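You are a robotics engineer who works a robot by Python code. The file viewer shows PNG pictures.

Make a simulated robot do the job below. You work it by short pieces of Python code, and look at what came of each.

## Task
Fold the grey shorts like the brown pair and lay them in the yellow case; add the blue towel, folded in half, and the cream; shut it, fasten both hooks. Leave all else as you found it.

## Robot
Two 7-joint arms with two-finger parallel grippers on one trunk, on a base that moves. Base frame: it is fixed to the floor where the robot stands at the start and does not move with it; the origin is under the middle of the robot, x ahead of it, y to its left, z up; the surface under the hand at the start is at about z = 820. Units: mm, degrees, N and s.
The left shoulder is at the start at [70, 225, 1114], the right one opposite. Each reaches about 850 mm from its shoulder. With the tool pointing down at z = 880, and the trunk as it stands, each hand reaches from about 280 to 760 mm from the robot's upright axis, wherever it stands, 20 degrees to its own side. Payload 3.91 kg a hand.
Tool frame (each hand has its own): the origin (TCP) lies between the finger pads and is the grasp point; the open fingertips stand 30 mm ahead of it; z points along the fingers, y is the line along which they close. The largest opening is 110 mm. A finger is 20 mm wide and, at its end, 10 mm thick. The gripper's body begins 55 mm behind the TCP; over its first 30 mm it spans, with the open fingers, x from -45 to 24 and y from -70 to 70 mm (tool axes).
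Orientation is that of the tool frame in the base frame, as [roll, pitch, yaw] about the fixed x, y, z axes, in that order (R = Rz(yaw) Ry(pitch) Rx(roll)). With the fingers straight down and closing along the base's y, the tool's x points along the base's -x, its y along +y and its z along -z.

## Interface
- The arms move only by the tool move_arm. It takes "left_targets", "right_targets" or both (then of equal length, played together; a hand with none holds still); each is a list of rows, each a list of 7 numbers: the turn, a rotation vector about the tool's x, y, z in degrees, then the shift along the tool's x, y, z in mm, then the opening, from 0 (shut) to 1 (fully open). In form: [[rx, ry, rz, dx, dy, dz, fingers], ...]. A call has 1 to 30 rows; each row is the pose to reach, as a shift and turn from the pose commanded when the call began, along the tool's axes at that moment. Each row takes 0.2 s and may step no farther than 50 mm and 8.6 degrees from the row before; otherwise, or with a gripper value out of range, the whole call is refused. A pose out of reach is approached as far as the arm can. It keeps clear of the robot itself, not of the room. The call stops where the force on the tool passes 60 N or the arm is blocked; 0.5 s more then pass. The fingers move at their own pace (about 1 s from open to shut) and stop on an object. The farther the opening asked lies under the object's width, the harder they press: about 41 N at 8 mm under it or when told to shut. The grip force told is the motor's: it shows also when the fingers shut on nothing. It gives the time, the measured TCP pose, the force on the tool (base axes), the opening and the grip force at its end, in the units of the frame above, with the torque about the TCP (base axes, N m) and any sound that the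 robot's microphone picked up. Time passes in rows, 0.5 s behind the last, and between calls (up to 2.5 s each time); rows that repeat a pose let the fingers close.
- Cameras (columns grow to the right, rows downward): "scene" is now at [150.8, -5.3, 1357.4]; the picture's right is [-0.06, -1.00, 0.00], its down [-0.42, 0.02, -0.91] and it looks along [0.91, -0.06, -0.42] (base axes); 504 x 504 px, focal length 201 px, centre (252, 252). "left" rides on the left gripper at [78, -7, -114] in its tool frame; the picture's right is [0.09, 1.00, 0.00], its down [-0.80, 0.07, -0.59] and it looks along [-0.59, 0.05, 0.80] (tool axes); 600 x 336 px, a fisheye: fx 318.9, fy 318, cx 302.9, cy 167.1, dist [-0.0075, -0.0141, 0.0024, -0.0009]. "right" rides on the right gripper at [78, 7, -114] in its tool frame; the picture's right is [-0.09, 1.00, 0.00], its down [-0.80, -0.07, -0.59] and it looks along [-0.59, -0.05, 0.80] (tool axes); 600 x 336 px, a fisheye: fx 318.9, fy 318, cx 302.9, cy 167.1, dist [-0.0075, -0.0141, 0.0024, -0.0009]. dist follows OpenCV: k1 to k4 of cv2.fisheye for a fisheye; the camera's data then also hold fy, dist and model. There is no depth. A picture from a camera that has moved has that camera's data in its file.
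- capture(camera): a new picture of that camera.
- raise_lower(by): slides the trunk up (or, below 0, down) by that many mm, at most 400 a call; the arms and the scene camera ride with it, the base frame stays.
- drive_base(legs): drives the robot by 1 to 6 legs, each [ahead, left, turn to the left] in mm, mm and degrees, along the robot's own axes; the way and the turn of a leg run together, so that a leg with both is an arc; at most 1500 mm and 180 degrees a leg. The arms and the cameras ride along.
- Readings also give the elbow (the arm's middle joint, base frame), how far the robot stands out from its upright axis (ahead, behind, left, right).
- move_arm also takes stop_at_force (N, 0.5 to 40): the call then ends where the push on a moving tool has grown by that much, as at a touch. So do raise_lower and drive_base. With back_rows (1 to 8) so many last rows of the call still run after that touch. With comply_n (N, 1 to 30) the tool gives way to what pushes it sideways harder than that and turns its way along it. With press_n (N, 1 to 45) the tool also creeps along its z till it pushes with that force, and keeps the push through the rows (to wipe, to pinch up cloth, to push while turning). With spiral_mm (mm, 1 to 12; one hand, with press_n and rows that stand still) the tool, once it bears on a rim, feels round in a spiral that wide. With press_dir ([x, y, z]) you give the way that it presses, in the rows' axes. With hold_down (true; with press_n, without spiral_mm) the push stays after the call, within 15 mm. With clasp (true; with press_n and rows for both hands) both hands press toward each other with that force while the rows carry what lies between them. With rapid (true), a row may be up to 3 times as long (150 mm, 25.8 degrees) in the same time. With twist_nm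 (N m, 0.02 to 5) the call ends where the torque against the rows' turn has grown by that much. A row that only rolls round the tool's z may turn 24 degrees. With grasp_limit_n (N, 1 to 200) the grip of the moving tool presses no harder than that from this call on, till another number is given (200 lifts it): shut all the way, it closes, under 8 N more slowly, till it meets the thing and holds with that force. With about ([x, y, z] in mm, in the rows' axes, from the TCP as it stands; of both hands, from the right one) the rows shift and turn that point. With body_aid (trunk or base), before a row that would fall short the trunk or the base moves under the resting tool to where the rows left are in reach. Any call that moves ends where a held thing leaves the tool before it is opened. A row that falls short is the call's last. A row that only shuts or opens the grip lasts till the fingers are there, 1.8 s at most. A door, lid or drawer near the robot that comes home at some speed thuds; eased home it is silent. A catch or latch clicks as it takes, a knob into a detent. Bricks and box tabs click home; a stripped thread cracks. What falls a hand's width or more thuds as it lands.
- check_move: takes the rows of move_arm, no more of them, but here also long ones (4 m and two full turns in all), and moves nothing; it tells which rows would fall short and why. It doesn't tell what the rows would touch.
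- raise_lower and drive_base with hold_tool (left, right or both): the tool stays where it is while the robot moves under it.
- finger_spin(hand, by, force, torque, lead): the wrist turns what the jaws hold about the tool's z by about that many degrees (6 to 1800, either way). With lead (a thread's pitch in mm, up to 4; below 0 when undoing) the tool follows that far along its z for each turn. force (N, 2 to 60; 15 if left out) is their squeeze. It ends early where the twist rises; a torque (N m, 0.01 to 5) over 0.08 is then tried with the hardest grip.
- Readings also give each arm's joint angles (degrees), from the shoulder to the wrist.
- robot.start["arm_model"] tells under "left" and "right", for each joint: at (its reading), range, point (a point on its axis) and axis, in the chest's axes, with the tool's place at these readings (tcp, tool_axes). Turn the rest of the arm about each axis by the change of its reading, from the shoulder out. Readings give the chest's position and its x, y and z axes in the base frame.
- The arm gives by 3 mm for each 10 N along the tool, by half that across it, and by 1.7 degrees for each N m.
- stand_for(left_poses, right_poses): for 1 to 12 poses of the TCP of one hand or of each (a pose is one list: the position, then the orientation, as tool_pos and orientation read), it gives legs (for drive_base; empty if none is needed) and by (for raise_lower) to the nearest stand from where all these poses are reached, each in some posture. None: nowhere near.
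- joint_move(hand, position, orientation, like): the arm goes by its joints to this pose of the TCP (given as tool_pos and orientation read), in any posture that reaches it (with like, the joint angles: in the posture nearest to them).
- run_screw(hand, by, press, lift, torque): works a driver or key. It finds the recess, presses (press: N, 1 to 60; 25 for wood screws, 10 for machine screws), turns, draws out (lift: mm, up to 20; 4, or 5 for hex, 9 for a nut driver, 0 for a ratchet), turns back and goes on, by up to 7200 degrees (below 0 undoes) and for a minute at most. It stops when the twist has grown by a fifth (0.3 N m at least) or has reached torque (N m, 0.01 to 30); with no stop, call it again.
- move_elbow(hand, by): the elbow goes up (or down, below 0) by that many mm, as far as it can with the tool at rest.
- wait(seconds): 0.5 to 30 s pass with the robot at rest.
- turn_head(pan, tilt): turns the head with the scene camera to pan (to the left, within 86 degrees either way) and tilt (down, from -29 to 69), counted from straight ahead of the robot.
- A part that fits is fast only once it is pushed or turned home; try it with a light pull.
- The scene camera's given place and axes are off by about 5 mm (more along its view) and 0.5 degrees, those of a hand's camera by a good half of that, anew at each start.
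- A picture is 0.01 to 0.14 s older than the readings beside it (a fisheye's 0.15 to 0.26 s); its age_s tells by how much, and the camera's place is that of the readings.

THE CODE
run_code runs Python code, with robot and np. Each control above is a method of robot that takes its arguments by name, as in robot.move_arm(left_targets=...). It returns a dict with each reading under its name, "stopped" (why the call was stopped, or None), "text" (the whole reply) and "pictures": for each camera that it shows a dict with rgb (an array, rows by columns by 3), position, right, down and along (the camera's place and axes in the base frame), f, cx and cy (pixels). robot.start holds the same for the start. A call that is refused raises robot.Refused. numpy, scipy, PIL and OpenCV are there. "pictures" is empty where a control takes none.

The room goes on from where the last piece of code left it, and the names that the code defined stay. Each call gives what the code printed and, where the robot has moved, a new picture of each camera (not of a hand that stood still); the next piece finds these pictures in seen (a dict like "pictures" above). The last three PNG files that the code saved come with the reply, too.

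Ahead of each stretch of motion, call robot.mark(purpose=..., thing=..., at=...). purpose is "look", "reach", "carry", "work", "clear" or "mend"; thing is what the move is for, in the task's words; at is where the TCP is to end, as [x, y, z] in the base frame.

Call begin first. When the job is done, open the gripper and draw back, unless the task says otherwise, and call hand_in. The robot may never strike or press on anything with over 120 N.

Request:
begin()

```text
The code runs in /workdir/runs/start0.
t: 0.0
left_tool_pos: [532.0, 337.3, 1075.0]
left_orientation: [-179.9, 0.3, 180.0]
left_wrist_force: [0.0, 0.0, 0.0]
left_torque: [0.0, 0.0, 0.0]
left_opening: 109.9
left_gripper_force: 0.0
left_joint angles: [146.1, 31.6, -146.5, 77.3, -83.7, 47.5, 114.8]
left_elbow: [230.0, 373.0, 1322.0]
right_tool_pos: [451.7, -185.6, 995.3]
right_orientation: [-179.9, -0.1, -180.0]
right_wrist_force: [0.0, 0.0, 0.0]
right_torque: [0.0, 0.0, 0.0]
right_opening: 109.9
right_gripper_force: 0.0
right_joint angles: [141.6, 36.2, -127.9, 110.4, -73.1, 35.8, 155.7]
right_elbow: [236.0, -390.0, 1303.0]
trunk travel left (down, up): [-609.0, 331.0]
robot x, y, heading: [-1.3, 2.1, -0.2]
stands out: [580.0, 260.0, 450.0, 470.0]
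chest position: [4.6, 0.4, 1114.0]
chest axes: [[1.0, 0.0, -0.0041], [0.0, 1.0, -0.0004], [0.0041, 0.0004, 1.0]]
head pan, tilt: [-3.5, 24.5]
at 0 s; pictures: scene, right, left
```

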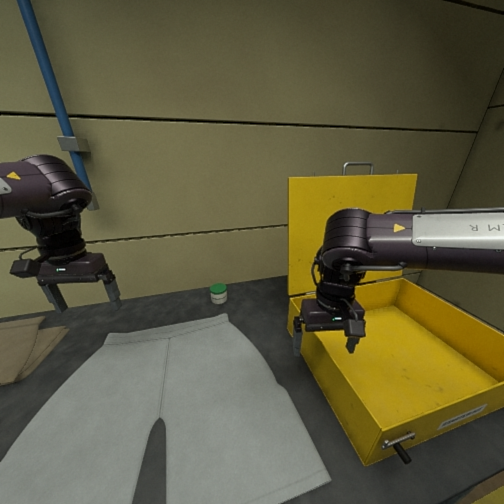

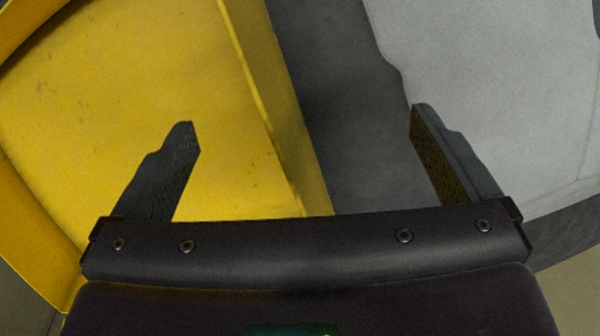

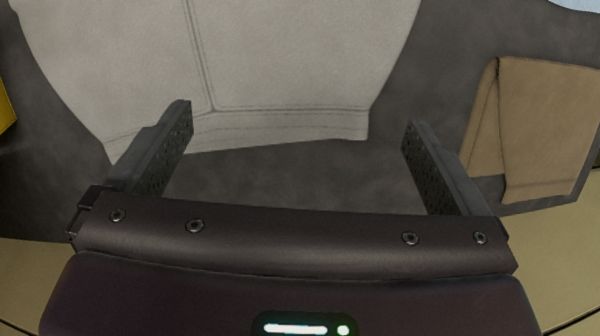

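```python
import numpy as np, cv2, json
from PIL import Image
print({k:(v if k not in('pictures','text') else '...') for k,v in robot.start.items()})
for k,v in robot.start['pictures'].items():
    print(k,{a:(b if a!='rgb' else b.shape) for a,b in v.items()})
PICS={}
def save(p,name,scale=2,crop=None):
    im=p['rgb'] if isinstance(p,dict) else p
    if crop is not None:
        x0,y0,x1,y1=crop; im=im[y0:y1,x0:x1]
    im=Image.fromarray(np.asarray(im,dtype=np.uint8))
    im=im.resize((int(im.width*scale),int(im.height*scale)),Image.LANCZOS)
    im.save(name+'.png')
PICS['s0']=robot.start['pictures']['scene'];PICS['l0']=robot.start['pictures']['left'];PICS['r0']=robot.start['pictures']['right']
robot.mark(purpose="look",thing="the table: brown pair, towel, cream",at=[532,337,1075])
r=robot.turn_head(pan=40,tilt=45)
print(r['text'])
c=robot.capture(camera='scene')
print(c.keys())
PICS['s1']=c['pictures']['scene']
save(PICS['s1'],'s1')
```

```text
{'stopped': None, 'text': '...', 't': 0.0, 'left_tool_pos': [532.0, 337.3, 1075.0], 'left_orientation': [-179.9, 0.3, 180.0], 'left_wrist_force': [0.0, 0.0, 0.0], 'left_torque': [0.0, 0.0, 0.0], 'left_opening': 109.9, 'left_gripper_force': 0.0, 'left_joint angles': [146.1, 31.6, -146.5, 77.3, -83.7, 47.5, 114.8], 'left_elbow': [230.0, 373.0, 1322.0], 'right_tool_pos': [451.7, -185.6, 995.3], 'right_orientation': [-179.9, -0.1, -180.0], 'right_wrist_force': [0.0, 0.0, 0.0], 'right_torque': [0.0, 0.0, 0.0], 'right_opening': 109.9, 'right_gripper_force': 0.0, 'right_joint angles': [141.6, 36.2, -127.9, 110.4, -73.1, 35.8, 155.7], 'right_elbow': [236.0, -390.0, 1303.0], 'trunk travel left (down, up)': [-609.0, 331.0], 'robot x, y, heading': [-1.3, 2.1, -0.2], 'stands out': [580.0, 260.0, 450.0, 470.0], 'chest position': [4.6, 0.4,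 1114.0], 'chest axes': [[1.0, 0.0, -0.0041], [0.0, 1.0, -0.0004], [0.0041, 0.0004, 1.0]], 'head pan, tilt': [-3.5, 24.5], 'pictures': '...', 'arm_model': {'left': {'at': [146.06, 31.6, -146.49, 77.32, -83.74, 47.51, 114.79], 'range': [[-66.0, 170.0], [-23.0, 147.0], [-147.0, 147.0], [2.0, 144.0], [-84.0, 84.0], [-115.0, 115.0], [-172.0, 172.0]], 'point': [[65.4, 154.6, 0.5], [65.4, 224.6, 0.5], [108.0, 271.7, 64.3], [224.3, 372.3, 208.7], [496.9, 286.6, 206.1], [520.7, 336.8, 155.7], [521.4, 336.7, 100.7]], 'axis': [[0.0, -1.0, -0.0004], [-0.8319, -0.0002, 0.5549], [-0.4726, -0.5237, -0.7088], [0.2168, 0.7104, -0.6695], [-0.2736, -0.6141, -0.7403], [-0.9078, 0.4191, -0.0122], [-0.013, 0.0011, 0.9999]], 'slides': [False, False, False, False, False, False, False], 'tcp': [523.1, 336.6, -34.3], 'tool_axes': [[-0.9999, -0.0002, -0.013], [-0.0002, 1.0, -0.0011], [0.013, -0.0011, -0.9999]]}, 'right': {'at': [141.57, 36.23, -127.95, 110.36, -73.05, 35.75, 155.73], 'range': [[-66.0, 170.0], [-23.0, 147.0], [-147.0, 147.0], [2.0, 144.0], [-84.0, 84.0], [-115.0, 115.0], [-172.0, 172.0]], 'point': [[65.4, -155.4, 0.4], [65.4, -225.4, 0.4], [110.3, -278.6, 57.4], [230.5, -390.1, 190.2], [401.9, -168.1, 135.5], [442.3, -186.2, 74.9], [442.6, -186.2, 19.9]], 'axis': [[0.0, -1.0, -0.0004], [0.7859, 0.0002, -0.6183], [0.4988, -0.5913, 0.6337], [-0.395, 0.4958, 0.7734], [0.736, -0.3331, 0.5894], [0.4108, 0.9117, 0.0023], [0.0067, -0.0005, -1.0]], 'slides': [False, False, False, False, False, False, False], 'tcp': [443.5, -186.3, -115.1], 'tool_axes': [[-1.0, -0.0002, -0.0067], [-0.0002, 1.0, -0.0005], [0.0067, -0.0005, -1.0]]}}}
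scene {'position': array([ 150.8,   -5.3, 1357.4]), 'right': array([-6.080e-02, -9.982e-01,  6.000e-04]), 'down': array([-0.4179,  0.0249, -0.9082]), 'along': array([ 0.9065, -0.0554, -0.4186]), 'f': 200.8, 'cx': 252.0, 'cy': 252.0, 'age_s': 0.04, 'rgb': (504, 504, 3)}
right {'position': array([ 373.7, -179. , 1109.4]), 'right': array([ 0.0884,  0.996 , -0.0017]), 'down': array([ 0.8008, -0.07  ,  0.5949]), 'along': array([ 0.5924, -0.0539, -0.8038]), 'f': 318.9, 'cx': 302.9, 'cy': 167.1, 'fy': 318.0, 'dist': array([-0.0075, -0.0141,  0.0024, -0.0009]), 'model': 'fisheye', 'age_s': 0.167, 'rgb': (336, 600, 3)}
left {'position': array([ 454.3,  331.1, 1188.2]), 'right': array([-0.0876,  0.9961, -0.003 ]), 'down': array([0.7971, 0.0719, 0.5995]), 'along': array([ 0.5974,  0.0501, -0.8004]), 'f': 318.9, 'cx': 302.9, 'cy': 167.1, 'fy': 318.0, 'dist': array([-0.0075, -0.0141,  0.0024, -0.0009]), 'model': 'fisheye', 'age_s': 0.207, 'rgb': (336, 600, 3)}
t: 1.5
left_tool_pos: [532.4, 336.9, 1075.3]
left_orientation: [-179.9, 0.2, 180.0]
left_wrist_force: [0.5, -0.1, 0.4]
left_torque: [0.05, 0.0, 0.03]
left_opening: 109.9
left_gripper_force: 0.0
left_joint angles: [146.0, 31.4, -146.5, 77.1, -83.8, 47.7, 114.7]
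left_elbow: [230.0, 372.0, 1322.0]
right_tool_pos: [452.2, -185.7, 995.2]
right_orientation: [-179.9, -0.1, -180.0]
right_wrist_force: [-0.1, 0.0, -0.5]
right_torque: [-0.09, -0.07, -0.11]
right_opening: 109.9
right_gripper_force: 0.1
right_joint angles: [141.5, 36.2, -128.0, 110.2, -73.1, 35.8, 155.6]
right_elbow: [236.0, -389.0, 1303.0]
trunk travel left (down, up): [-609.0, 331.0]
robot x, y, heading: [-1.3, 2.1, -0.2]
stands out: [580.0, 260.0, 450.0, 470.0]
chest position: [4.6, 0.4, 1114.0]
chest axes: [[1.0, 0.0, -0.0041], [0.0, 1.0, -0.0004], [0.0041, 0.0004, 1.0]]
head pan, tilt: [40.0, 45.0]
dict_keys(['stopped', 'text', 'taken', 'pictures'])
at 2 s; pictures: scene, s1.png
```

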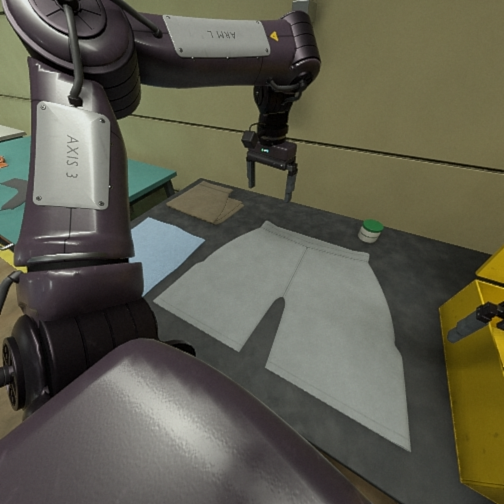

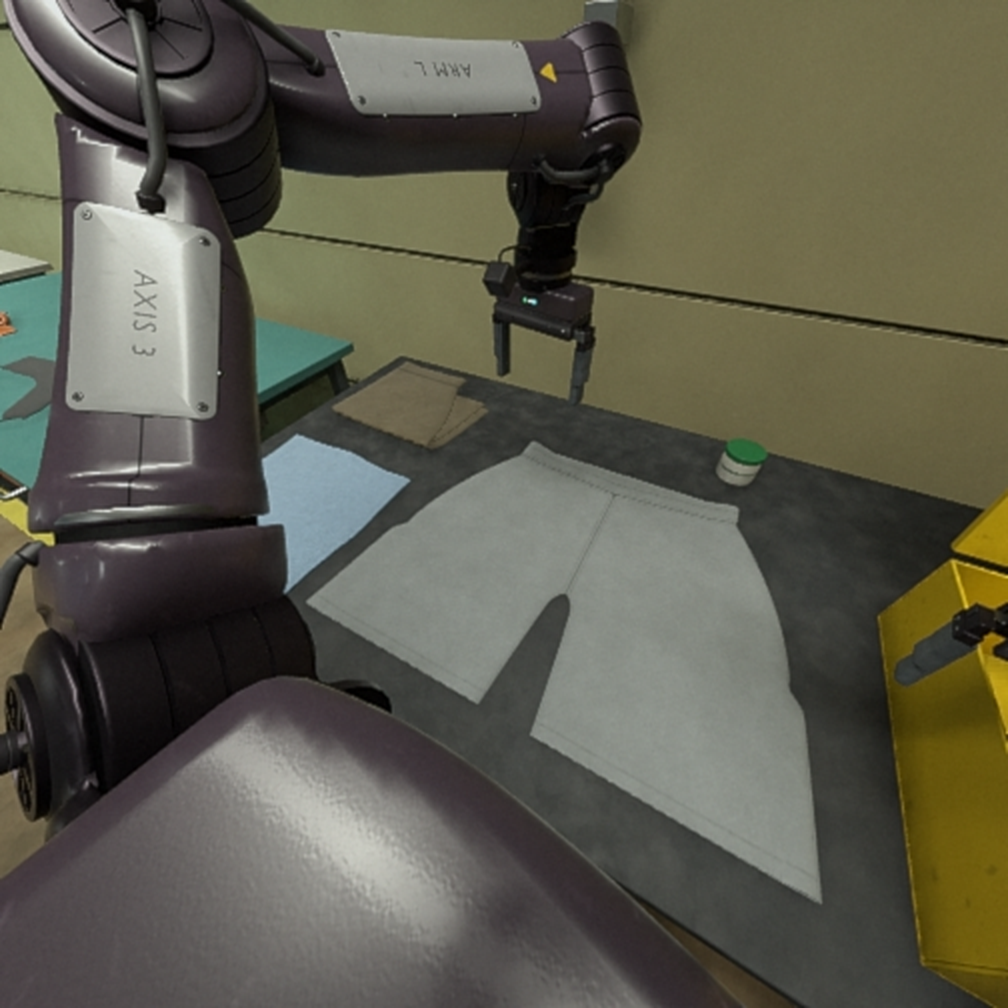

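```python
from scipy.spatial.transform import Rotation as Rot
def ray(p,u,v):
    if p.get('model')=='fisheye':
        K=np.array([[p['f'],0,p['cx']],[0,p['fy'],p['cy']],[0,0,1]])
        xd=(u-p['cx'])/p['f']; yd=(v-p['cy'])/p['fy']; td=np.hypot(xd,yd)
        k=p['dist']; t=td
        for _ in range(20):
            f=t*(1+k[0]*t**2+k[1]*t**4+k[2]*t**6+k[3]*t**8)-td
            df=1+3*k[0]*t**2+5*k[1]*t**4+7*k[2]*t**6+9*k[3]*t**8
            t-=f/df
        s=np.sin(t)/td if td>1e-9 else 1
        d=xd*s*np.array(p['right'])+yd*s*np.array(p['down'])+np.cos(t)*np.array(p['along'])
    else:
        d=(u-p['cx'])/p['f']*np.array(p['right'])+(v-p['cy'])/p['f']*np.array(p['down'])+np.array(p['along'])
    return np.array(p['position'],float),d/np.linalg.norm(d)
def bp(p,u,v,z=820):
    o,d=ray(p,u,v); return o+d*(z-o[2])/d[2]
def proj(p,P):
    P=np.atleast_2d(np.array(P,float))-np.array(p['position'])
    x=P@np.array(p['right']);y=P@np.array(p['down']);z=P@np.array(p['along'])
    if p.get('model')=='fisheye':
        r=np.hypot(x,y);t=np.arctan2(r,z);k=p['dist']
        td=t*(1+k[0]*t**2+k[1]*t**4+k[2]*t**6+k[3]*t**8)
        s=td/np.maximum(r,1e-9)
        uv=np.stack([p['cx']+p['f']*x*s,p['cy']+p['fy']*y*s],1); uv[t>1.4]=-1e4
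        return uv
    uv=np.stack([p['cx']+p['f']*x/z,p['cy']+p['f']*y/z],1); uv[z<=1]=-1e4
    return uv
def tri(obs):
    A=np.zeros((3,3));b=np.zeros(3);rs=[]
    for p,u,v in obs:
        o,d=ray(p,u,v);M=np.eye(3)-np.outer(d,d);A+=M;b+=M@o;rs.append((o,M))
    X=np.linalg.solve(A,b)
    return X.round(1),[round(float(np.linalg.norm(M@(X-o))),1) for o,M in rs]
def ortho(p,name,xr,yr,z=820,s=1.0,grid=50,pts=()):
    # top view: up = +x, left = +y
    xs=np.arange(xr[1],xr[0],-1/s);ys=np.arange(yr[1],yr[0],-1/s)
    X,Y=np.meshgrid(xs,ys,indexing='ij')
    uv=proj(p,np.stack([X.ravel(),Y.ravel(),np.full(X.size,z)],1)).astype(np.float32)
    im=cv2.remap(np.ascontiguousarray(p['rgb']).astype(np.uint8),uv[:,0].reshape(X.shape),uv[:,1].reshape(X.shape),cv2.INTER_CUBIC)
    im=im.copy()
    if grid:
        for gx in np.arange(np.ceil(xr[0]/grid)*grid,xr[1],grid):
            r=int((xr[1]-gx)*s); 
            cv2.putText(im,str(int(gx)),(0,r+4),0,0.4,(255,60,60),1)
            for gy in np.arange(np.ceil(yr[0]/grid)*grid,yr[1],grid):
                c=int((yr[1]-gy)*s); cv2.drawMarker(im,(c,r),(255,60,60),cv2.MARKER_CROSS,5,1)
        for gy in np.arange(np.ceil(yr[0]/grid)*grid,yr[1],grid):
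            c=int((yr[1]-gy)*s); cv2.putText(im,str(int(gy)),(c-12,12),0,0.4,(255,60,60),1)
    for q in pts:
        cv2.circle(im,(int((yr[1]-q[1])*s),int((xr[1]-q[0])*s)),4,(0,255,0),1)
    Image.fromarray(im).save(name+'.png')
    return im
ortho(PICS['s1'],'o1',(150,950),(-400,1050),s=1.0)
save(PICS['s1'],'c1',scale=8,crop=(150,165,270,240))
save(PICS['l0'],'c2',scale=5,crop=(440,30,600,230))
```

```text
at 2 s; pictures: o1.png, c1.png, c2.png
```

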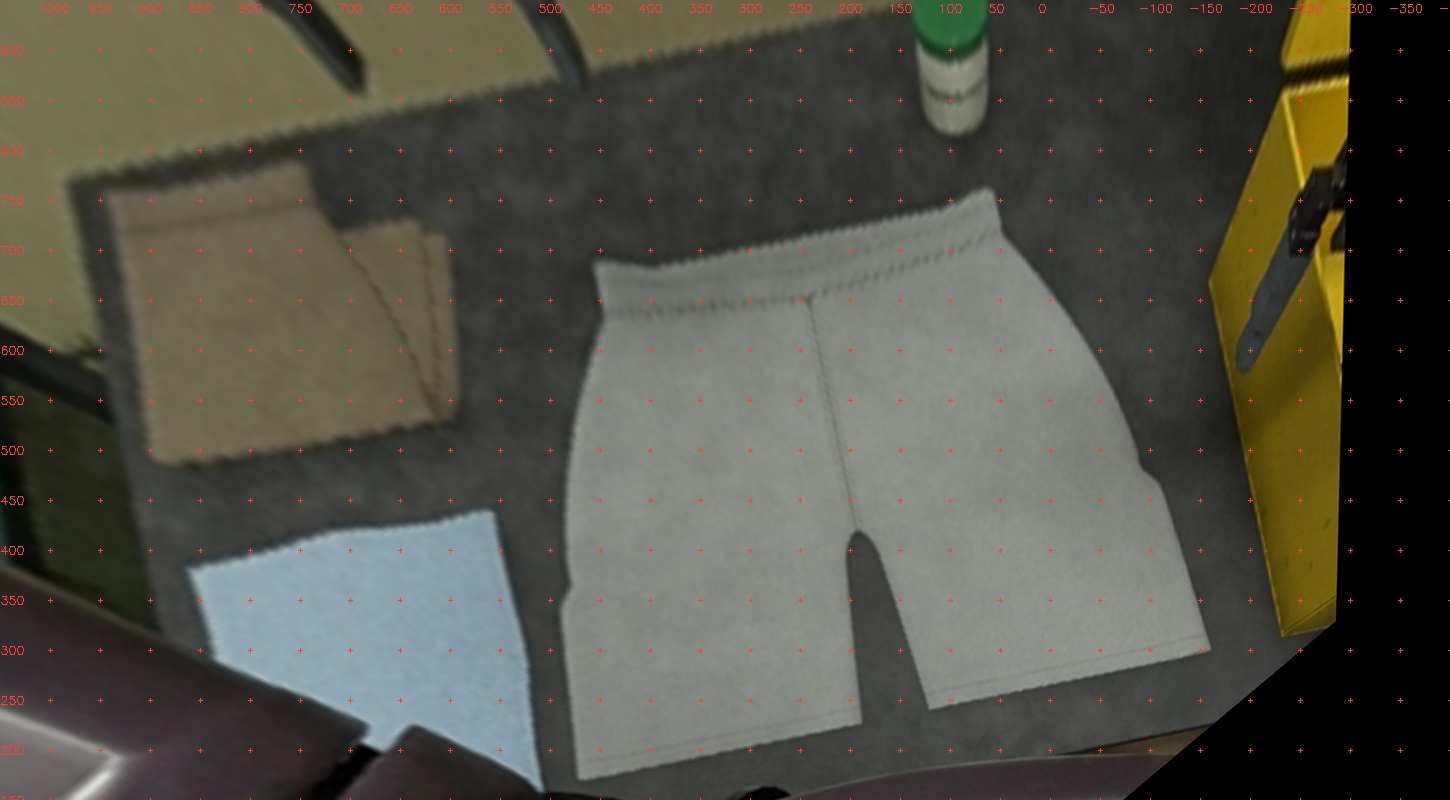

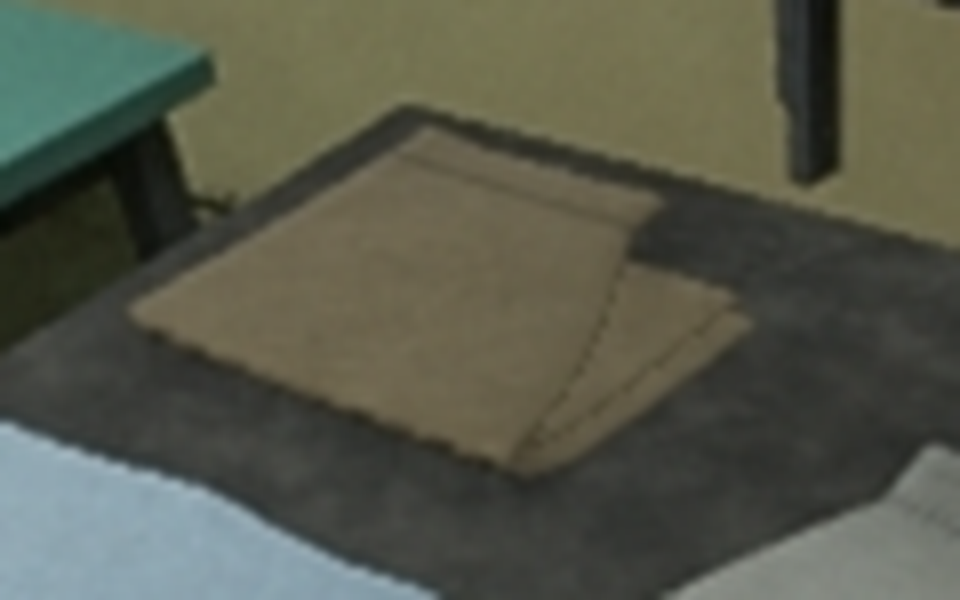

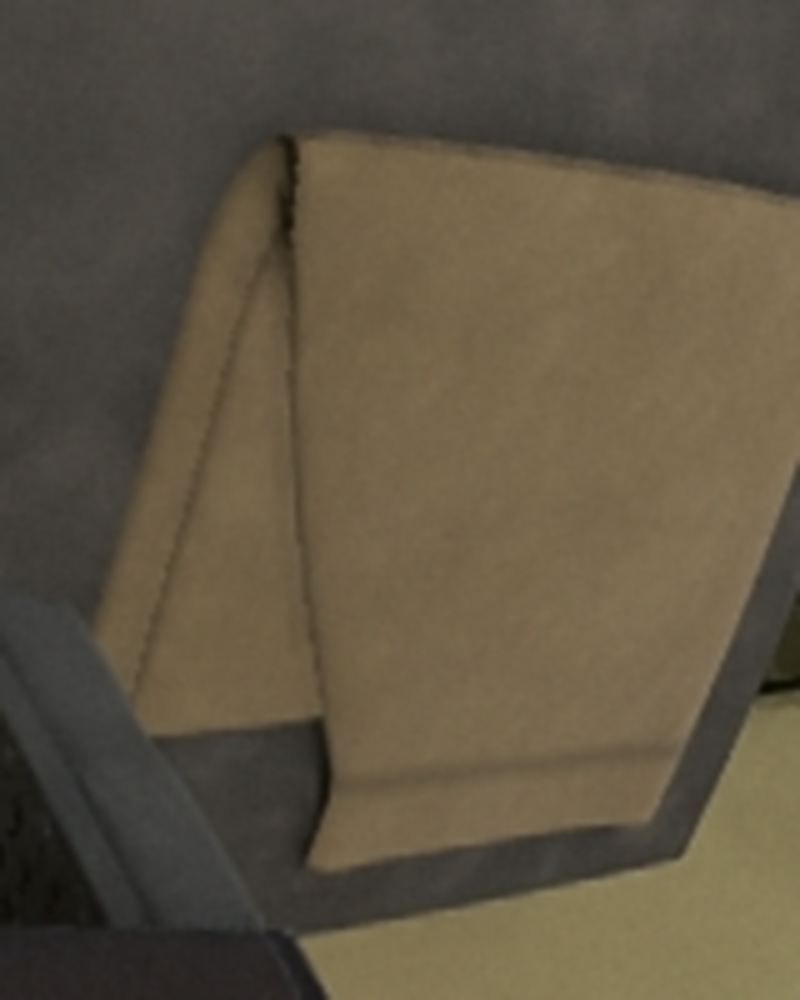

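```python
ortho(PICS['l0'],'o2',(300,950),(-200,1050),s=1.1)
robot.mark(purpose="look",thing="the yellow case",at=[452,-186,995])
r=robot.turn_head(pan=-35,tilt=42)
PICS['s2']=robot.capture(camera='scene')['pictures']['scene']
save(PICS['s2'],'s2',scale=2.5)
ortho(PICS['s2'],'o3',(100,1050),(-900,300),s=1.0)
```

```text
at 3 s; pictures: scene, o2.png, s2.png, o3.png
```

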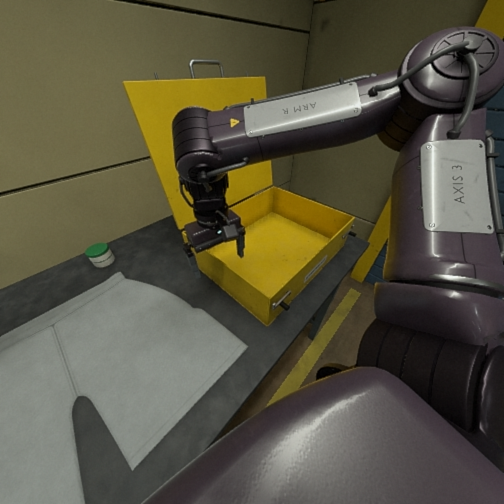

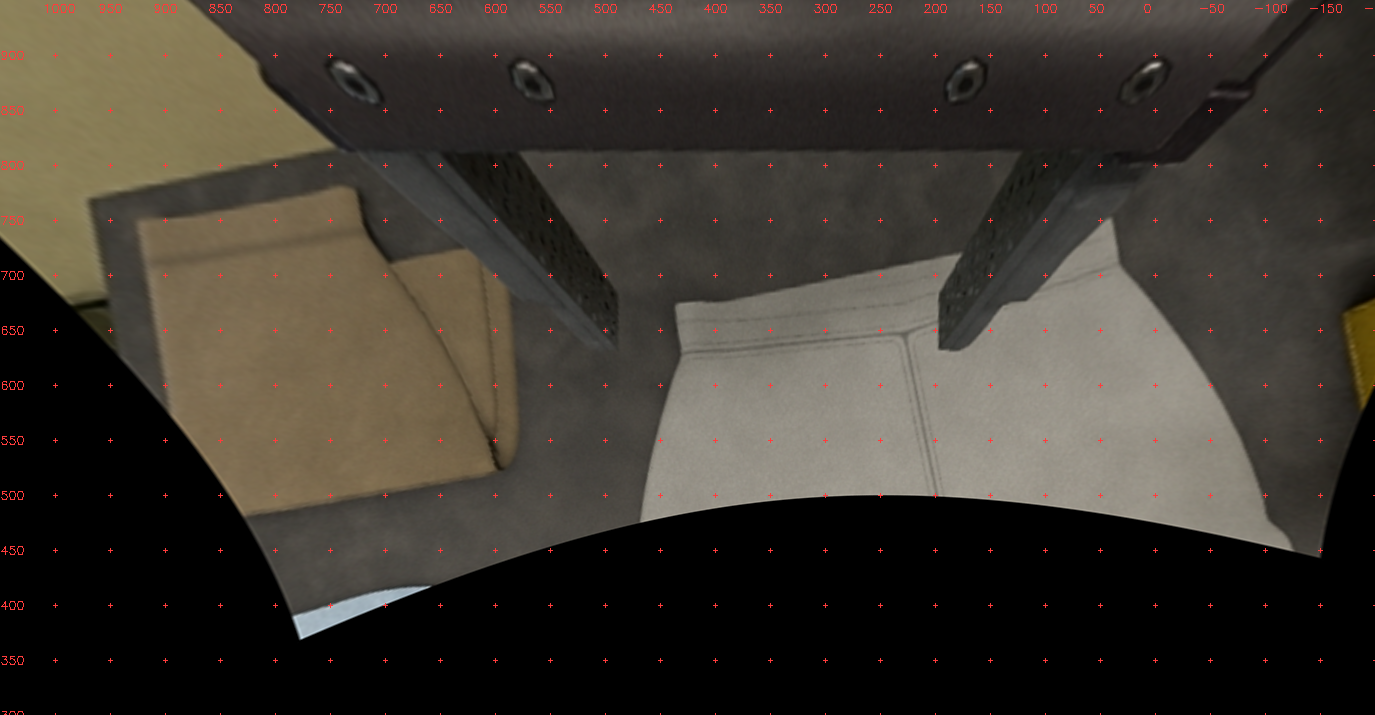

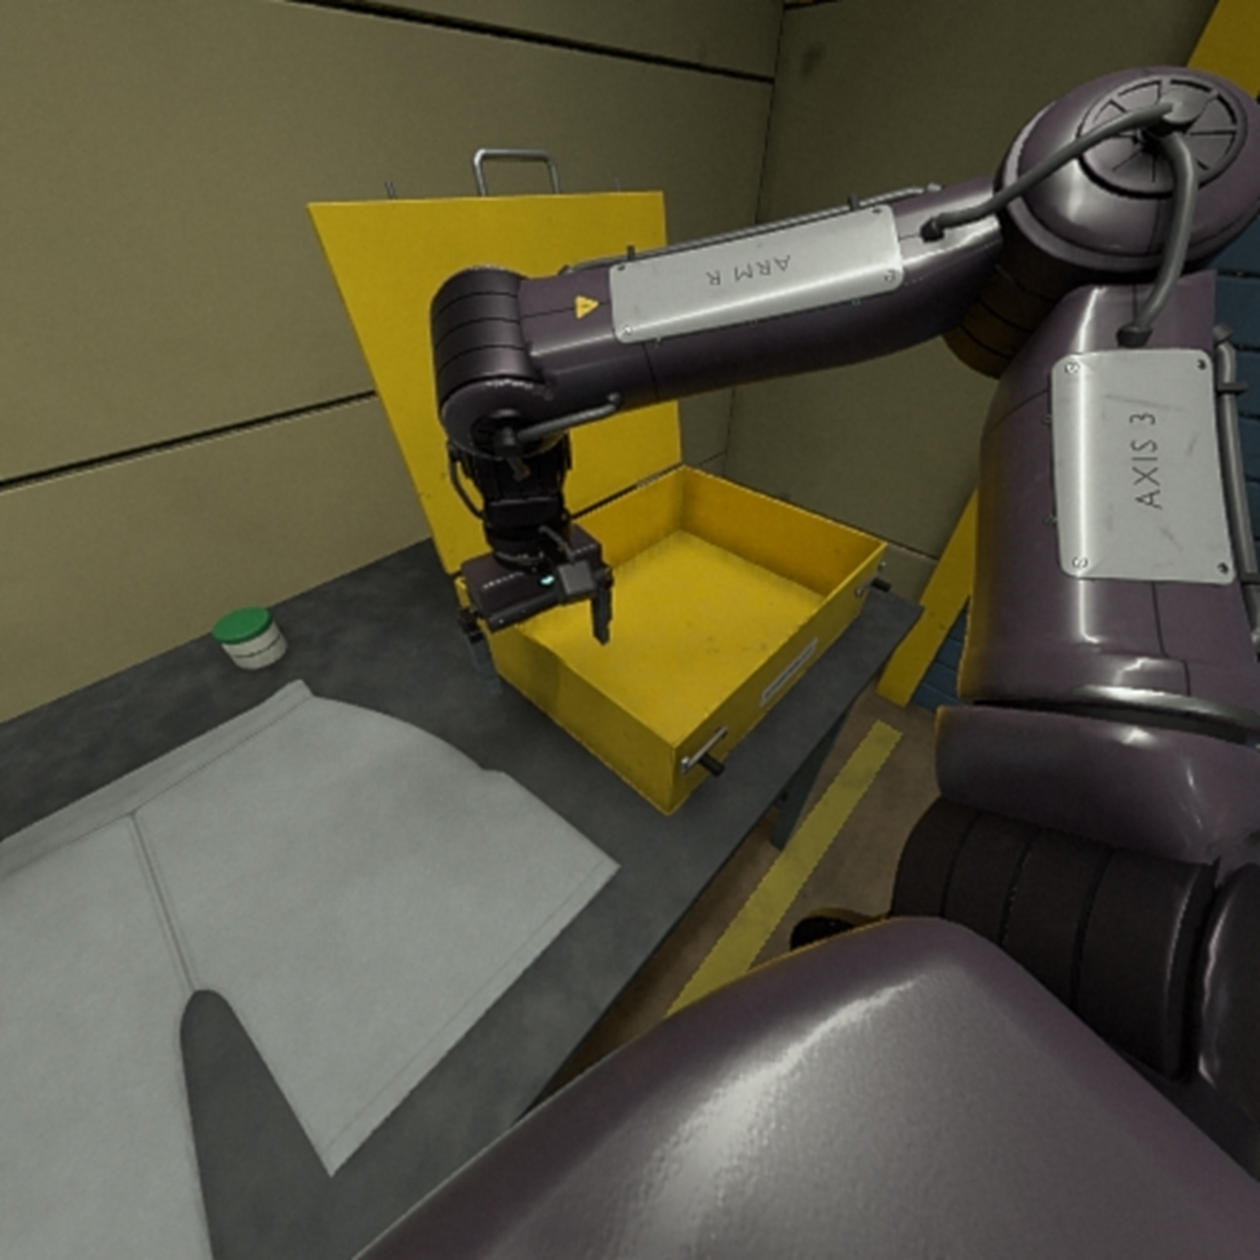

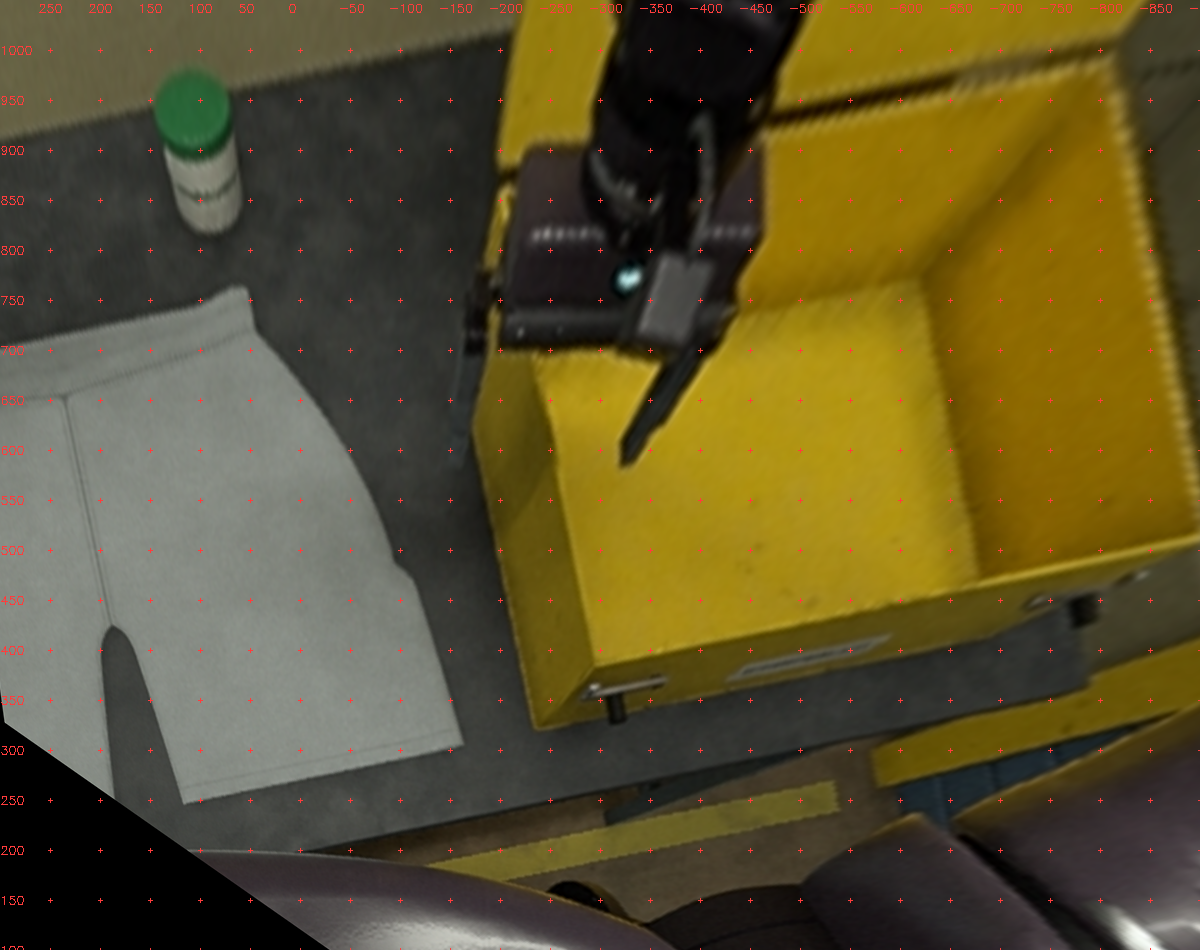

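```python
def avgcap(cam,n=6):
    ps=[robot.capture(camera=cam)['pictures'][cam] for _ in range(n)]
    p=dict(ps[-1]); p['rgb']=np.mean([q['rgb'].astype(float) for q in ps],0).round().astype(np.uint8); return p
PICS['s2']=avgcap('scene')
save(PICS['s2'],'c1',scale=9,crop=(255,205,375,335))
save(PICS['s2'],'c2',scale=7,crop=(115,45,280,110))
save(PICS['s0'],'c3',scale=8,crop=(350,385,504,480))
```

```text
at 3 s; pictures: c1.png, c2.png, c3.png
```

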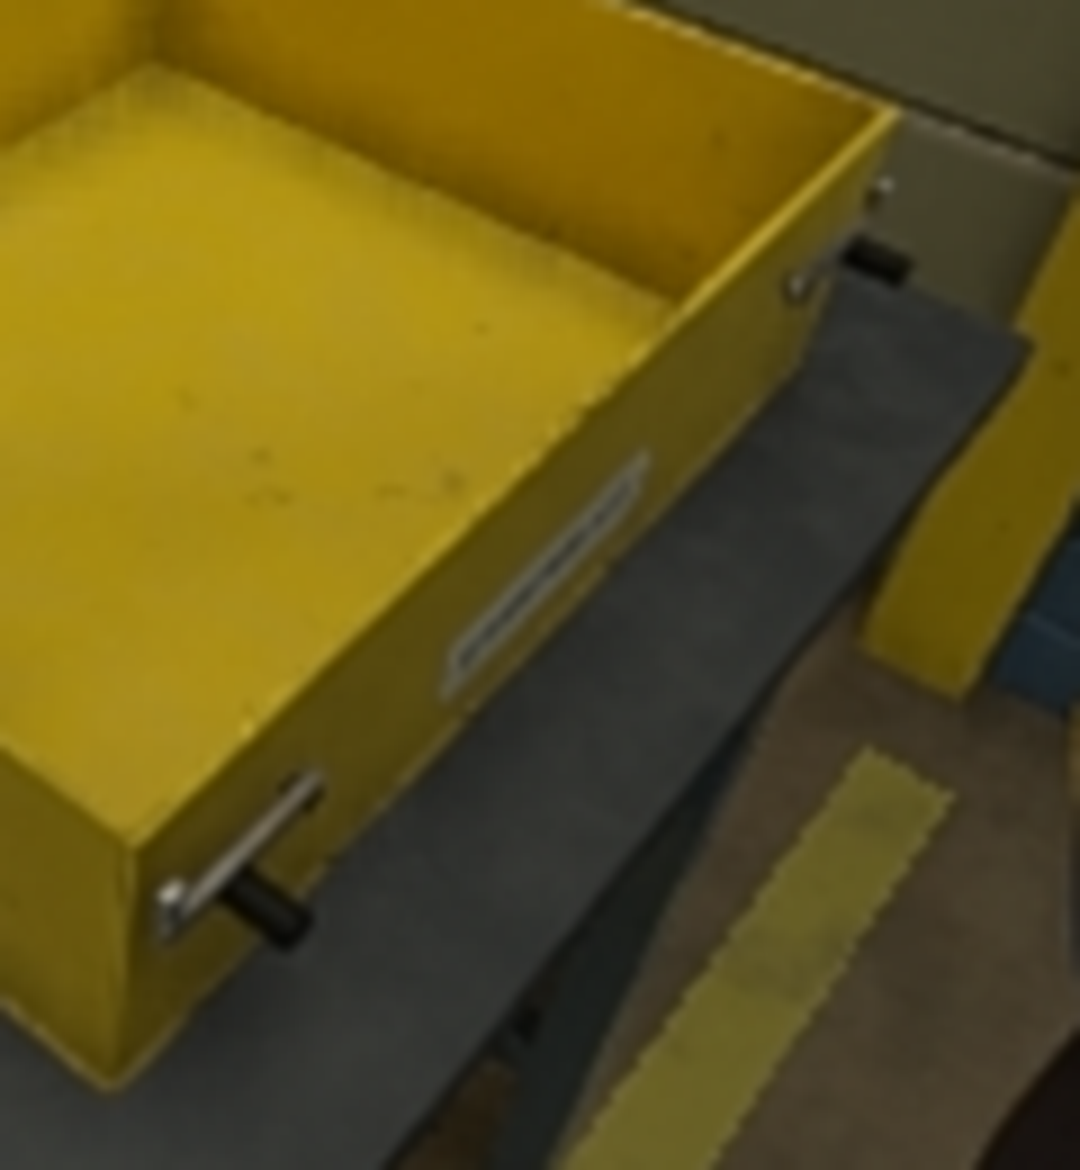

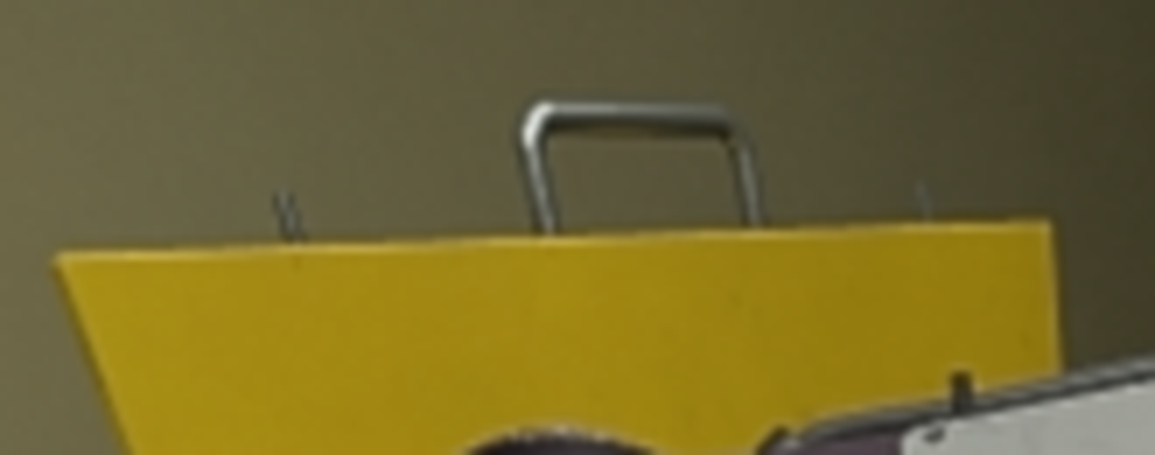

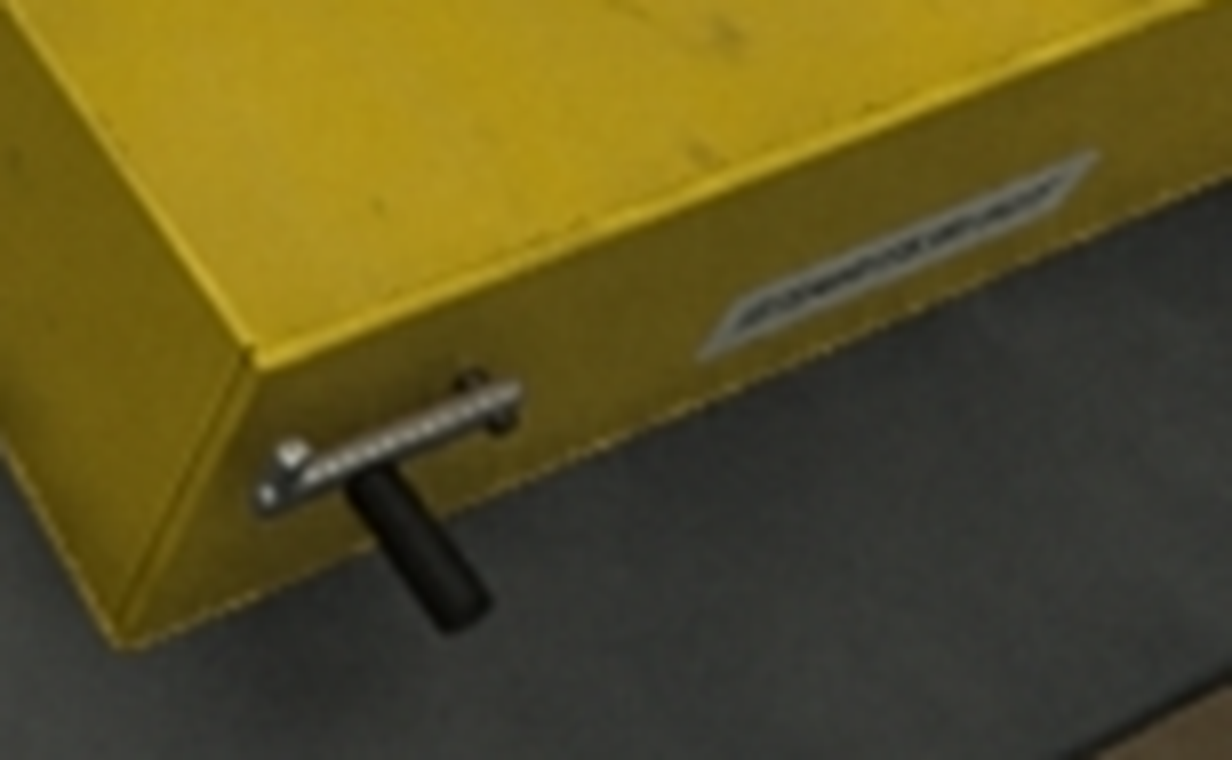

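```python
from scipy.optimize import least_squares
AM=robot.start['arm_model']
def fk(side,q,full=False):
    m=AM[side]; R=np.eye(3); t=np.zeros(3); pts=[]
    for i in range(7):
        a=np.array(m['axis'][i]);a=a/np.linalg.norm(a);p=np.array(m['point'][i])
        pts.append(R@p+t)
        Ri=Rot.from_rotvec(a*np.radians(q[i]-m['at'][i])).as_matrix()
        t=R@(p-Ri@p)+t; R=R@Ri
    P=R@np.array(m['tcp'])+t; T=R@np.array(m['tool_axes']).T
    return (P,T,np.array(pts)) if full else (P,T)
for s in('left','right'):
    P,T,pts=fk(s,AM[s]['at'],True)
    print(s,P,np.linalg.norm(np.diff(np.vstack([pts,P]),axis=0),axis=1).round(0))
    q=np.zeros(7);print(fk(s,q,True))
TH=np.radians(11.6)
RT=Rot.from_euler('z',TH).as_matrix()
def W(u,v,z): return RT@np.array([u,v,z],float)
def UV(P): return RT.T@np.array(P,float)
def ik(side,P,T,q0=None,n=6,seed=0):
    # P,T in chest frame
    m=AM[side];lo=np.array(m['range'])[:,0]+1;hi=np.array(m['range'])[:,1]-1
    rng=np.random.default_rng(seed);best=None
    q0=np.clip(np.array(m['at'] if q0 is None else q0,float),lo+.01,hi-.01)
    for k in range(n):
        qs=q0 if k==0 else rng.uniform(lo,hi)
        def f(q):
            p,t=fk(side,q);return np.r_[p-P,Rot.from_matrix(t@T.T).as_rotvec()*300,(q-q0)*0.003]
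        r=least_squares(f,qs,bounds=(lo,hi),max_nfev=60)
        e=np.linalg.norm(r.fun[:6])
        if best is None or e<best[0]: best=(e,r.x)
        if e<1: break
    return best
R0=Rot.from_euler('xyz',[180,0,180],degrees=True).as_matrix()
for zc in(1114,1050,1000):
  for tilt in(0,15,30):
    T=Rot.from_euler('y',-tilt,degrees=True).as_matrix()@R0
    print(zc,tilt,T[:,2].round(2),[(x,round(ik('left',np.array([x,75,850-zc]),T,n=2)[0])) for x in(700,735,770,800)])
```

```text
left [523.1 336.6 -34.3] [ 70.  90. 211. 286.  75.  55. 135.]
(array([  68.76984828,  224.91674451, -849.54884945]), array([[-9.99976016e-01,  2.59243235e-05,  4.12475038e-03],
       [ 4.21496783e-05,  1.00000051e+00,  4.68934742e-04],
       [-4.12494865e-03,  4.71763003e-04, -9.99976493e-01]]), array([[ 6.54000000e+01,  1.54600000e+02,  5.00000000e-01],
       [ 6.53843669e+01,  2.24599980e+02,  5.51229427e-01],
       [ 6.57088338e+01,  2.24584669e+02, -8.94682378e+01],
       [ 8.65470388e+01,  2.24652965e+02, -2.99380540e+02],
       [ 6.77128263e+01,  2.24793902e+02, -5.84524824e+02],
       [ 6.79990559e+01,  2.24776243e+02, -6.59535208e+02],
       [ 6.82681132e+01,  2.24804905e+02, -7.14539088e+02]]))
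right [ 443.5 -186.3 -115.1] [ 70.  90. 211. 286.  75.  55. 135.]
(array([  68.84401327, -225.13312671, -849.75953275]), array([[-1.00001446e+00,  5.10351415e-05,  4.00103577e-03],
       [ 5.55612614e-05,  1.00000010e+00,  2.92224730e-04],
       [-4.00111928e-03,  2.93764687e-04, -1.00001452e+00]]), array([[ 6.54000000e+01, -1.55400000e+02,  4.00000000e-01],
       [ 6.54174036e+01, -2.25399980e+02,  3.50065701e-01],
       [ 6.57554699e+01, -2.25364323e+02, -8.96228993e+01],
       [ 8.65929073e+01, -2.25248917e+02, -2.99579842e+02],
       [ 6.77626418e+01, -2.25225717e+02, -5.84710462e+02],
       [ 6.80145785e+01, -2.25159218e+02, -6.59757528e+02],
       [ 6.83083816e+01, -2.25140078e+02, -7.14757559e+02]]))
1114 0 [ 0.  0. -1.] [(700, 31), (735, 56), (770, 82), (800, 104)]
1114 15 [ 0.26  0.   -0.97] [(700, 0), (735, 10), (770, 36), (800, 59)]
1114 30 [ 0.5   0.   -0.87] [(700, 0), (735, 0), (770, 0), (800, 18)]
1050 0 [ 0.  0. -1.] [(700, 34), (735, 58), (770, 83), (800, 105)]
1050 15 [ 0.26  0.   -0.97] [(700, 0), (735, 10), (770, 36), (800, 58)]
1050 30 [ 0.5   0.   -0.87] [(700, 0), (735, 0), (770, 0), (800, 15)]
1000 0 [ 0.  0. -1.] [(700, 39), (735, 63), (770, 88), (800, 109)]
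1000 15 [ 0.26  0.   -0.97] [(700, 0), (735, 14), (770, 39), (800, 61)]
1000 30 [ 0.5   0.   -0.87] [(700, 0), (735, 0), (770, 0), (800, 17)]
at 3 s; pictures: none, as the robot has not moved
```

```python
def pose(P,T): return [float(x) for x in np.r_[P,Rot.from_matrix(T).as_euler('xyz',degrees=True)]]
def ori(yaw=0,fwd=0,left=0):
    # table frame: hand down, turned by yaw about z; fingers tipped forward (+u) by fwd, toward +v by left
    return RT@Rot.from_euler('x',left,degrees=True).as_matrix()@Rot.from_euler('y',-fwd,degrees=True).as_matrix()@Rot.from_euler('z',yaw,degrees=True).as_matrix()@R0
print(ori(0,0,20)[:,2],ori(0,20,0)[:,2])
for u in(720,760,800,860,920):
    try:
        r=robot.stand_for(left_poses=[pose(W(u,-75,850),ori())])
        print(u,r['text'] if isinstance(r,dict) else r)
    except Exception as e: print(u,e)
r=robot.stand_for(left_poses=[pose(W(735,130,850),ori())],right_poses=[pose(W(735,-20,850),ori())]);print(r)
```

```text
[-0.0687727   0.33503447 -0.93969262] [ 0.33503447  0.0687727  -0.93969262]
720 legs: [[150.0, 0.0, 0.0]]
by: 0.0
760 legs: [[150.0, 0.0, 0.0], [0.0, 0.0, -15.0]]
by: 0.0
800 legs: [[150.0, -75.0, 0.0], [0.0, 0.0, -15.0]]
by: 0.0
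860 legs: [[150.0, -75.0, 0.0], [0.0, 0.0, -30.0]]
by: 0.0
920 legs: [[150.0, 0.0, 0.0], [0.0, 0.0, -30.0]]
by: 0.0
{'stopped': None, 'text': 'legs: [[150.0, 225.0, 0.0]]\nby: 0.0', 'legs': [[150.0, 225.0, 0.0]], 'by': 0.0, 'pictures': {}}
at 3 s; pictures: scene
```

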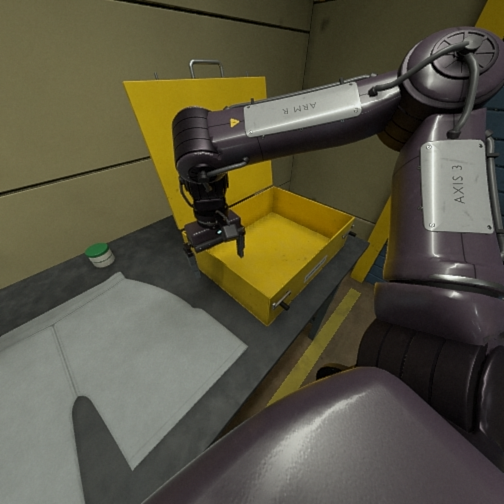

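```python
for u,v in((960,-75),(1000,-75),(1050,-75),(1100,-75),(1200,-75),(1500,-75),(850,400),(900,400),(850,-500)):
    try:
        r=robot.stand_for(left_poses=[pose(W(u,v,850),ori())])
        L=r.get('legs')
        print(u,v,r['text'].replace('\n',' '), UV([L[0][0],L[0][1],0]).round() if L else '')
    except Exception as e: print(u,e)
```

```text
960 -75 legs: None by: None 
1000 -75 legs: None by: None 
1050 -75 legs: None by: None 
1100 -75 legs: None by: None 
1200 -75 legs: None by: None 
1500 -75 legs: None by: None 
850 400 legs: [[150.0, 150.0, 0.0], [0.0, 0.0, -15.0]] by: 0.0 [177. 117.   0.]
900 400 legs: [[150.0, 150.0, 0.0], [0.0, 0.0, -15.0]] by: 0.0 [177. 117.   0.]
850 -500 legs: [[225.0, -450.0, 0.0], [0.0, 0.0, -30.0]] by: 100.0 [ 130. -486.    0.]
at 3 s; pictures: scene
```

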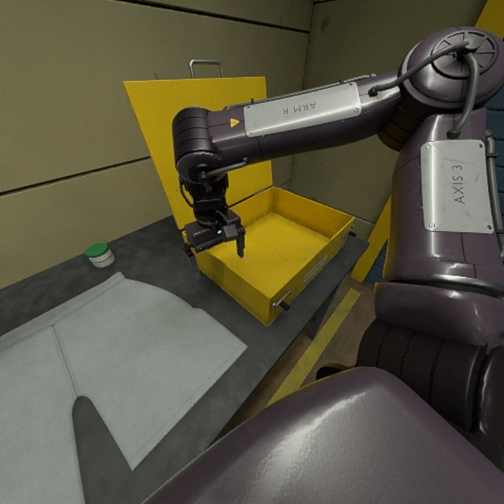

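```python
import time
print('leg foot',UV(bp(PICS['s2'],311,338,0)).round(), 'table corner',UV(bp(PICS['s2'],369,243,820)).round())
ST=dict(r) if False else None
ST=robot.turn_head.__self__ if False else None
LAST=dict(robot.start)
LAST.update({'left_tool_pos':[532.4,336.9,1075.3],'right_tool_pos':[452.2,-185.7,995.2]})
def cur(side):
    return np.array(LAST[side+'_tool_pos'],float),Rot.from_euler('xyz',LAST[side+'_orientation'],degrees=True).as_matrix()
def torow(P0,T0,P,T,o):
    return [float(x) for x in np.r_[np.degrees(Rot.from_matrix(T0.T@T).as_rotvec()),T0.T@(np.array(P)-P0),np.clip(o/110,0,1)]]
def basepose():
    x,y,h=LAST['robot x, y, heading']; return np.array([x,y,0.]),Rot.from_euler('z',h,degrees=True).as_matrix()
def hyp(P,T,b):
    # pose as it would stand relative to the robot, were the base at b=(u,v,phi,dz)
    Pb=W(b[0],b[1],0);Rb=Rot.from_euler('z',b[2]+11.6,degrees=True).as_matrix()
    P0,R0_=basepose(); M=R0_@Rb.T
    return P0+M@(P-Pb)-np.array([0,0,b[3]]),M@T
def chk(seq):
    # seq: list of (base,(PL,TL),(PR,TR))
    L=[];R=[]
    for b,l,r_ in seq:
        L.append(torow(*cur('left'),*hyp(*l,b),50));R.append(torow(*cur('right'),*hyp(*r_,b),50))
    return robot.check_move(left_targets=L,right_targets=R)['text']
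def tipP(u,v,z,T): return W(u,v,z)-30*T[:,2],T
for phi,u0,v0,v1,dz,fw in((-30,0,80,480,0,15),(-30,30,120,500,100,15),(-20,0,40,400,100,20),(-20,40,40,400,200,20),(-12,40,0,350,200,20)):
    b0=(u0,v0,phi,dz);b1=(u0,v1,phi,dz)
    seq=[(b0,tipP(738,-64,900,ori(0,fw)),tipP(285,-182,900,ori())),
         (b0,tipP(738,-64,820,ori(0,fw)),tipP(285,-182,820,ori())),
         (b0,tipP(738,20,900,ori(0,fw)),tipP(285,-80,930,ori())),
         (b1,tipP(738,190,900,ori(0,fw,-10)),tipP(285,280,930,ori(0,0,-10))),
         (b1,tipP(738,247,835,ori(0,fw,-25)),tipP(285,365,835,ori(0,0,-25)))]
    print(phi,u0,v0,v1,dz,fw,'\n',chk(seq))
```

```text
leg foot [ 242. -789.    0.] table corner [ 198. -841.  820.]
-30 0 80 480 0 15 
 left hand would fall short: row 4 (row 4: joint 3 at its end (1 is at the shoulder); short by 46.0 mm and 2.0 degrees; another posture of the arm reaches the last pose; with body_aid the robot looks for a place from which the rows are in reach)
right hand would fall short: row 5 (row 5: joint 5, 7 at its end (1 is at the shoulder); short by 71.0 mm and 8.0 degrees; the last pose is in reach with the trunk moved by -200.0 mm; with body_aid the robot looks for a place from which the rows are in reach)
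-30 30 120 500 100 15 
 left hand would fall short: row 4 (row 4: joint 3, 7 at its end (1 is at the shoulder); short by 22.0 mm and 1.0 degrees; another posture of the arm reaches the last pose; with body_aid the robot looks for a place from which the rows are in reach)
right hand would fall short: row 5 (row 5: joint 5, 7 at its end (1 is at the shoulder); short by 101.0 mm and 11.0 degrees; the last pose is in reach with the trunk moved by 100.0 mm; with body_aid the robot looks for a place from which the rows are in reach)
-20 0 40 400 100 20 
 right hand would fall short: row 3, 4, 5 (row 3: joint 5, 7 at its end (1 is at the shoulder); short by 30.0 mm and 0.0 degrees; the last pose is in reach with the trunk moved by 100.0 mm; with body_aid the robot looks for a place from which the rows are in reach)
-20 40 40 400 200 20 
 right hand would fall short: row 3, 4, 5 (row 3: joint 5, 7 at its end (1 is at the shoulder); short by 16.0 mm and 0.0 degrees; the last pose is in reach with the trunk moved by 50.0 mm; with body_aid the robot looks for a place from which the rows are in reach)
-12 40 0 350 200 20 
 right hand would fall short: row 3, 4, 5 (row 3: joint 5, 7 at its end (1 is at the shoulder); short by 68.0 mm and 0.0 degrees; the last pose is in reach with the trunk moved by 50.0 mm; with body_aid the robot looks for a place from which the rows are in reach)
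at 3 s; pictures: scene
```

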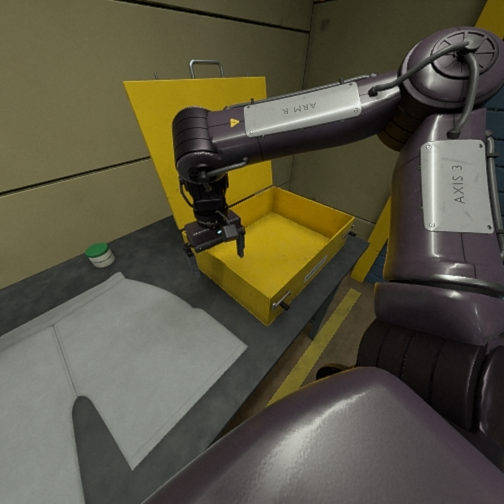

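```python
def fam(side,P,T,n=40,seed=1):
    m=AM[side];lo=np.array(m['range'])[:,0];hi=np.array(m['range'])[:,1]
    rng=np.random.default_rng(seed);out=[]
    for k in range(n):
        qs=rng.uniform(lo,hi)
        def f(q):
            p,t=fk(side,q);return np.r_[p-P,Rot.from_matrix(t@T.T).as_rotvec()*300]
        r=least_squares(f,qs,bounds=(lo,hi),max_nfev=40)
        if np.linalg.norm(r.fun)<1: out.append(r.x)
    out.sort(key=lambda q:fk(side,q,True)[2][3][2])
    return out
t0=time.time()
for side,P in(('right',[320,-30,-264]),('right',[500,-200,-264]),('left',[650,200,-264])):
    print(side,P)
    for q in fam(side,np.array(P,float),R0,n=30): print(q.round(),fk(side,q,True)[2][3].round())
print(time.time()-t0)
```

```text
right [320, -30, -264]
[  96.   21.  -96.  122.  -84.    3. -168.] [ 352. -313.   30.]
right [500, -200, -264]
[  98.   41. -101.   94.  -84.    6.  143.] [ 304. -406.   30.]
[  98.   41. -102.   94.  -83.    6.  143.] [ 304. -406.   31.]
[  99.   41. -103.   94.  -83.    7.  143.] [ 304. -406.   35.]
[ 100.   41. -104.   94.  -82.    7.  143.] [ 303. -406.   36.]
[ 101.   40. -105.   94.  -81.    8.  143.] [ 303. -405.   40.]
[ 101.   40. -105.   94.  -81.    8.  143.] [ 303. -406.   41.]
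[ 114.   36. -125.   97.  -68.   17.  149.] [ 300. -387.   95.]
[-62. 146.  50.  98. -64.  19. 150.] [ 299. -380.  109.]
[-61. 147.  49.  98. -62.  20. 151.] [ 299. -377.  113.]
left [650, 200, -264]
[  54.   -5.   16.   54.  -45. -112.   38.] [ 318.  202. -160.]
[  94.    8. -112.   28.  -84.   21.  111.] [365. 246.  17.]
[  95.    8. -112.   28.  -84.   21.  111.] [365. 246.  18.]
[  95.    8. -113.   28.  -84.   22.  111.] [365. 247.  18.]
[  95.    8. -113.   29.  -83.   22.  111.] [365. 247.  19.]
[  96.    8. -117.   31.  -82.   25.  113.] [364. 249.  23.]
[  98.    8. -122.   34.  -78.   30.  117.] [363. 252.  31.]
11.675994157791138
at 3 s; pictures: none, as the robot has not moved
```

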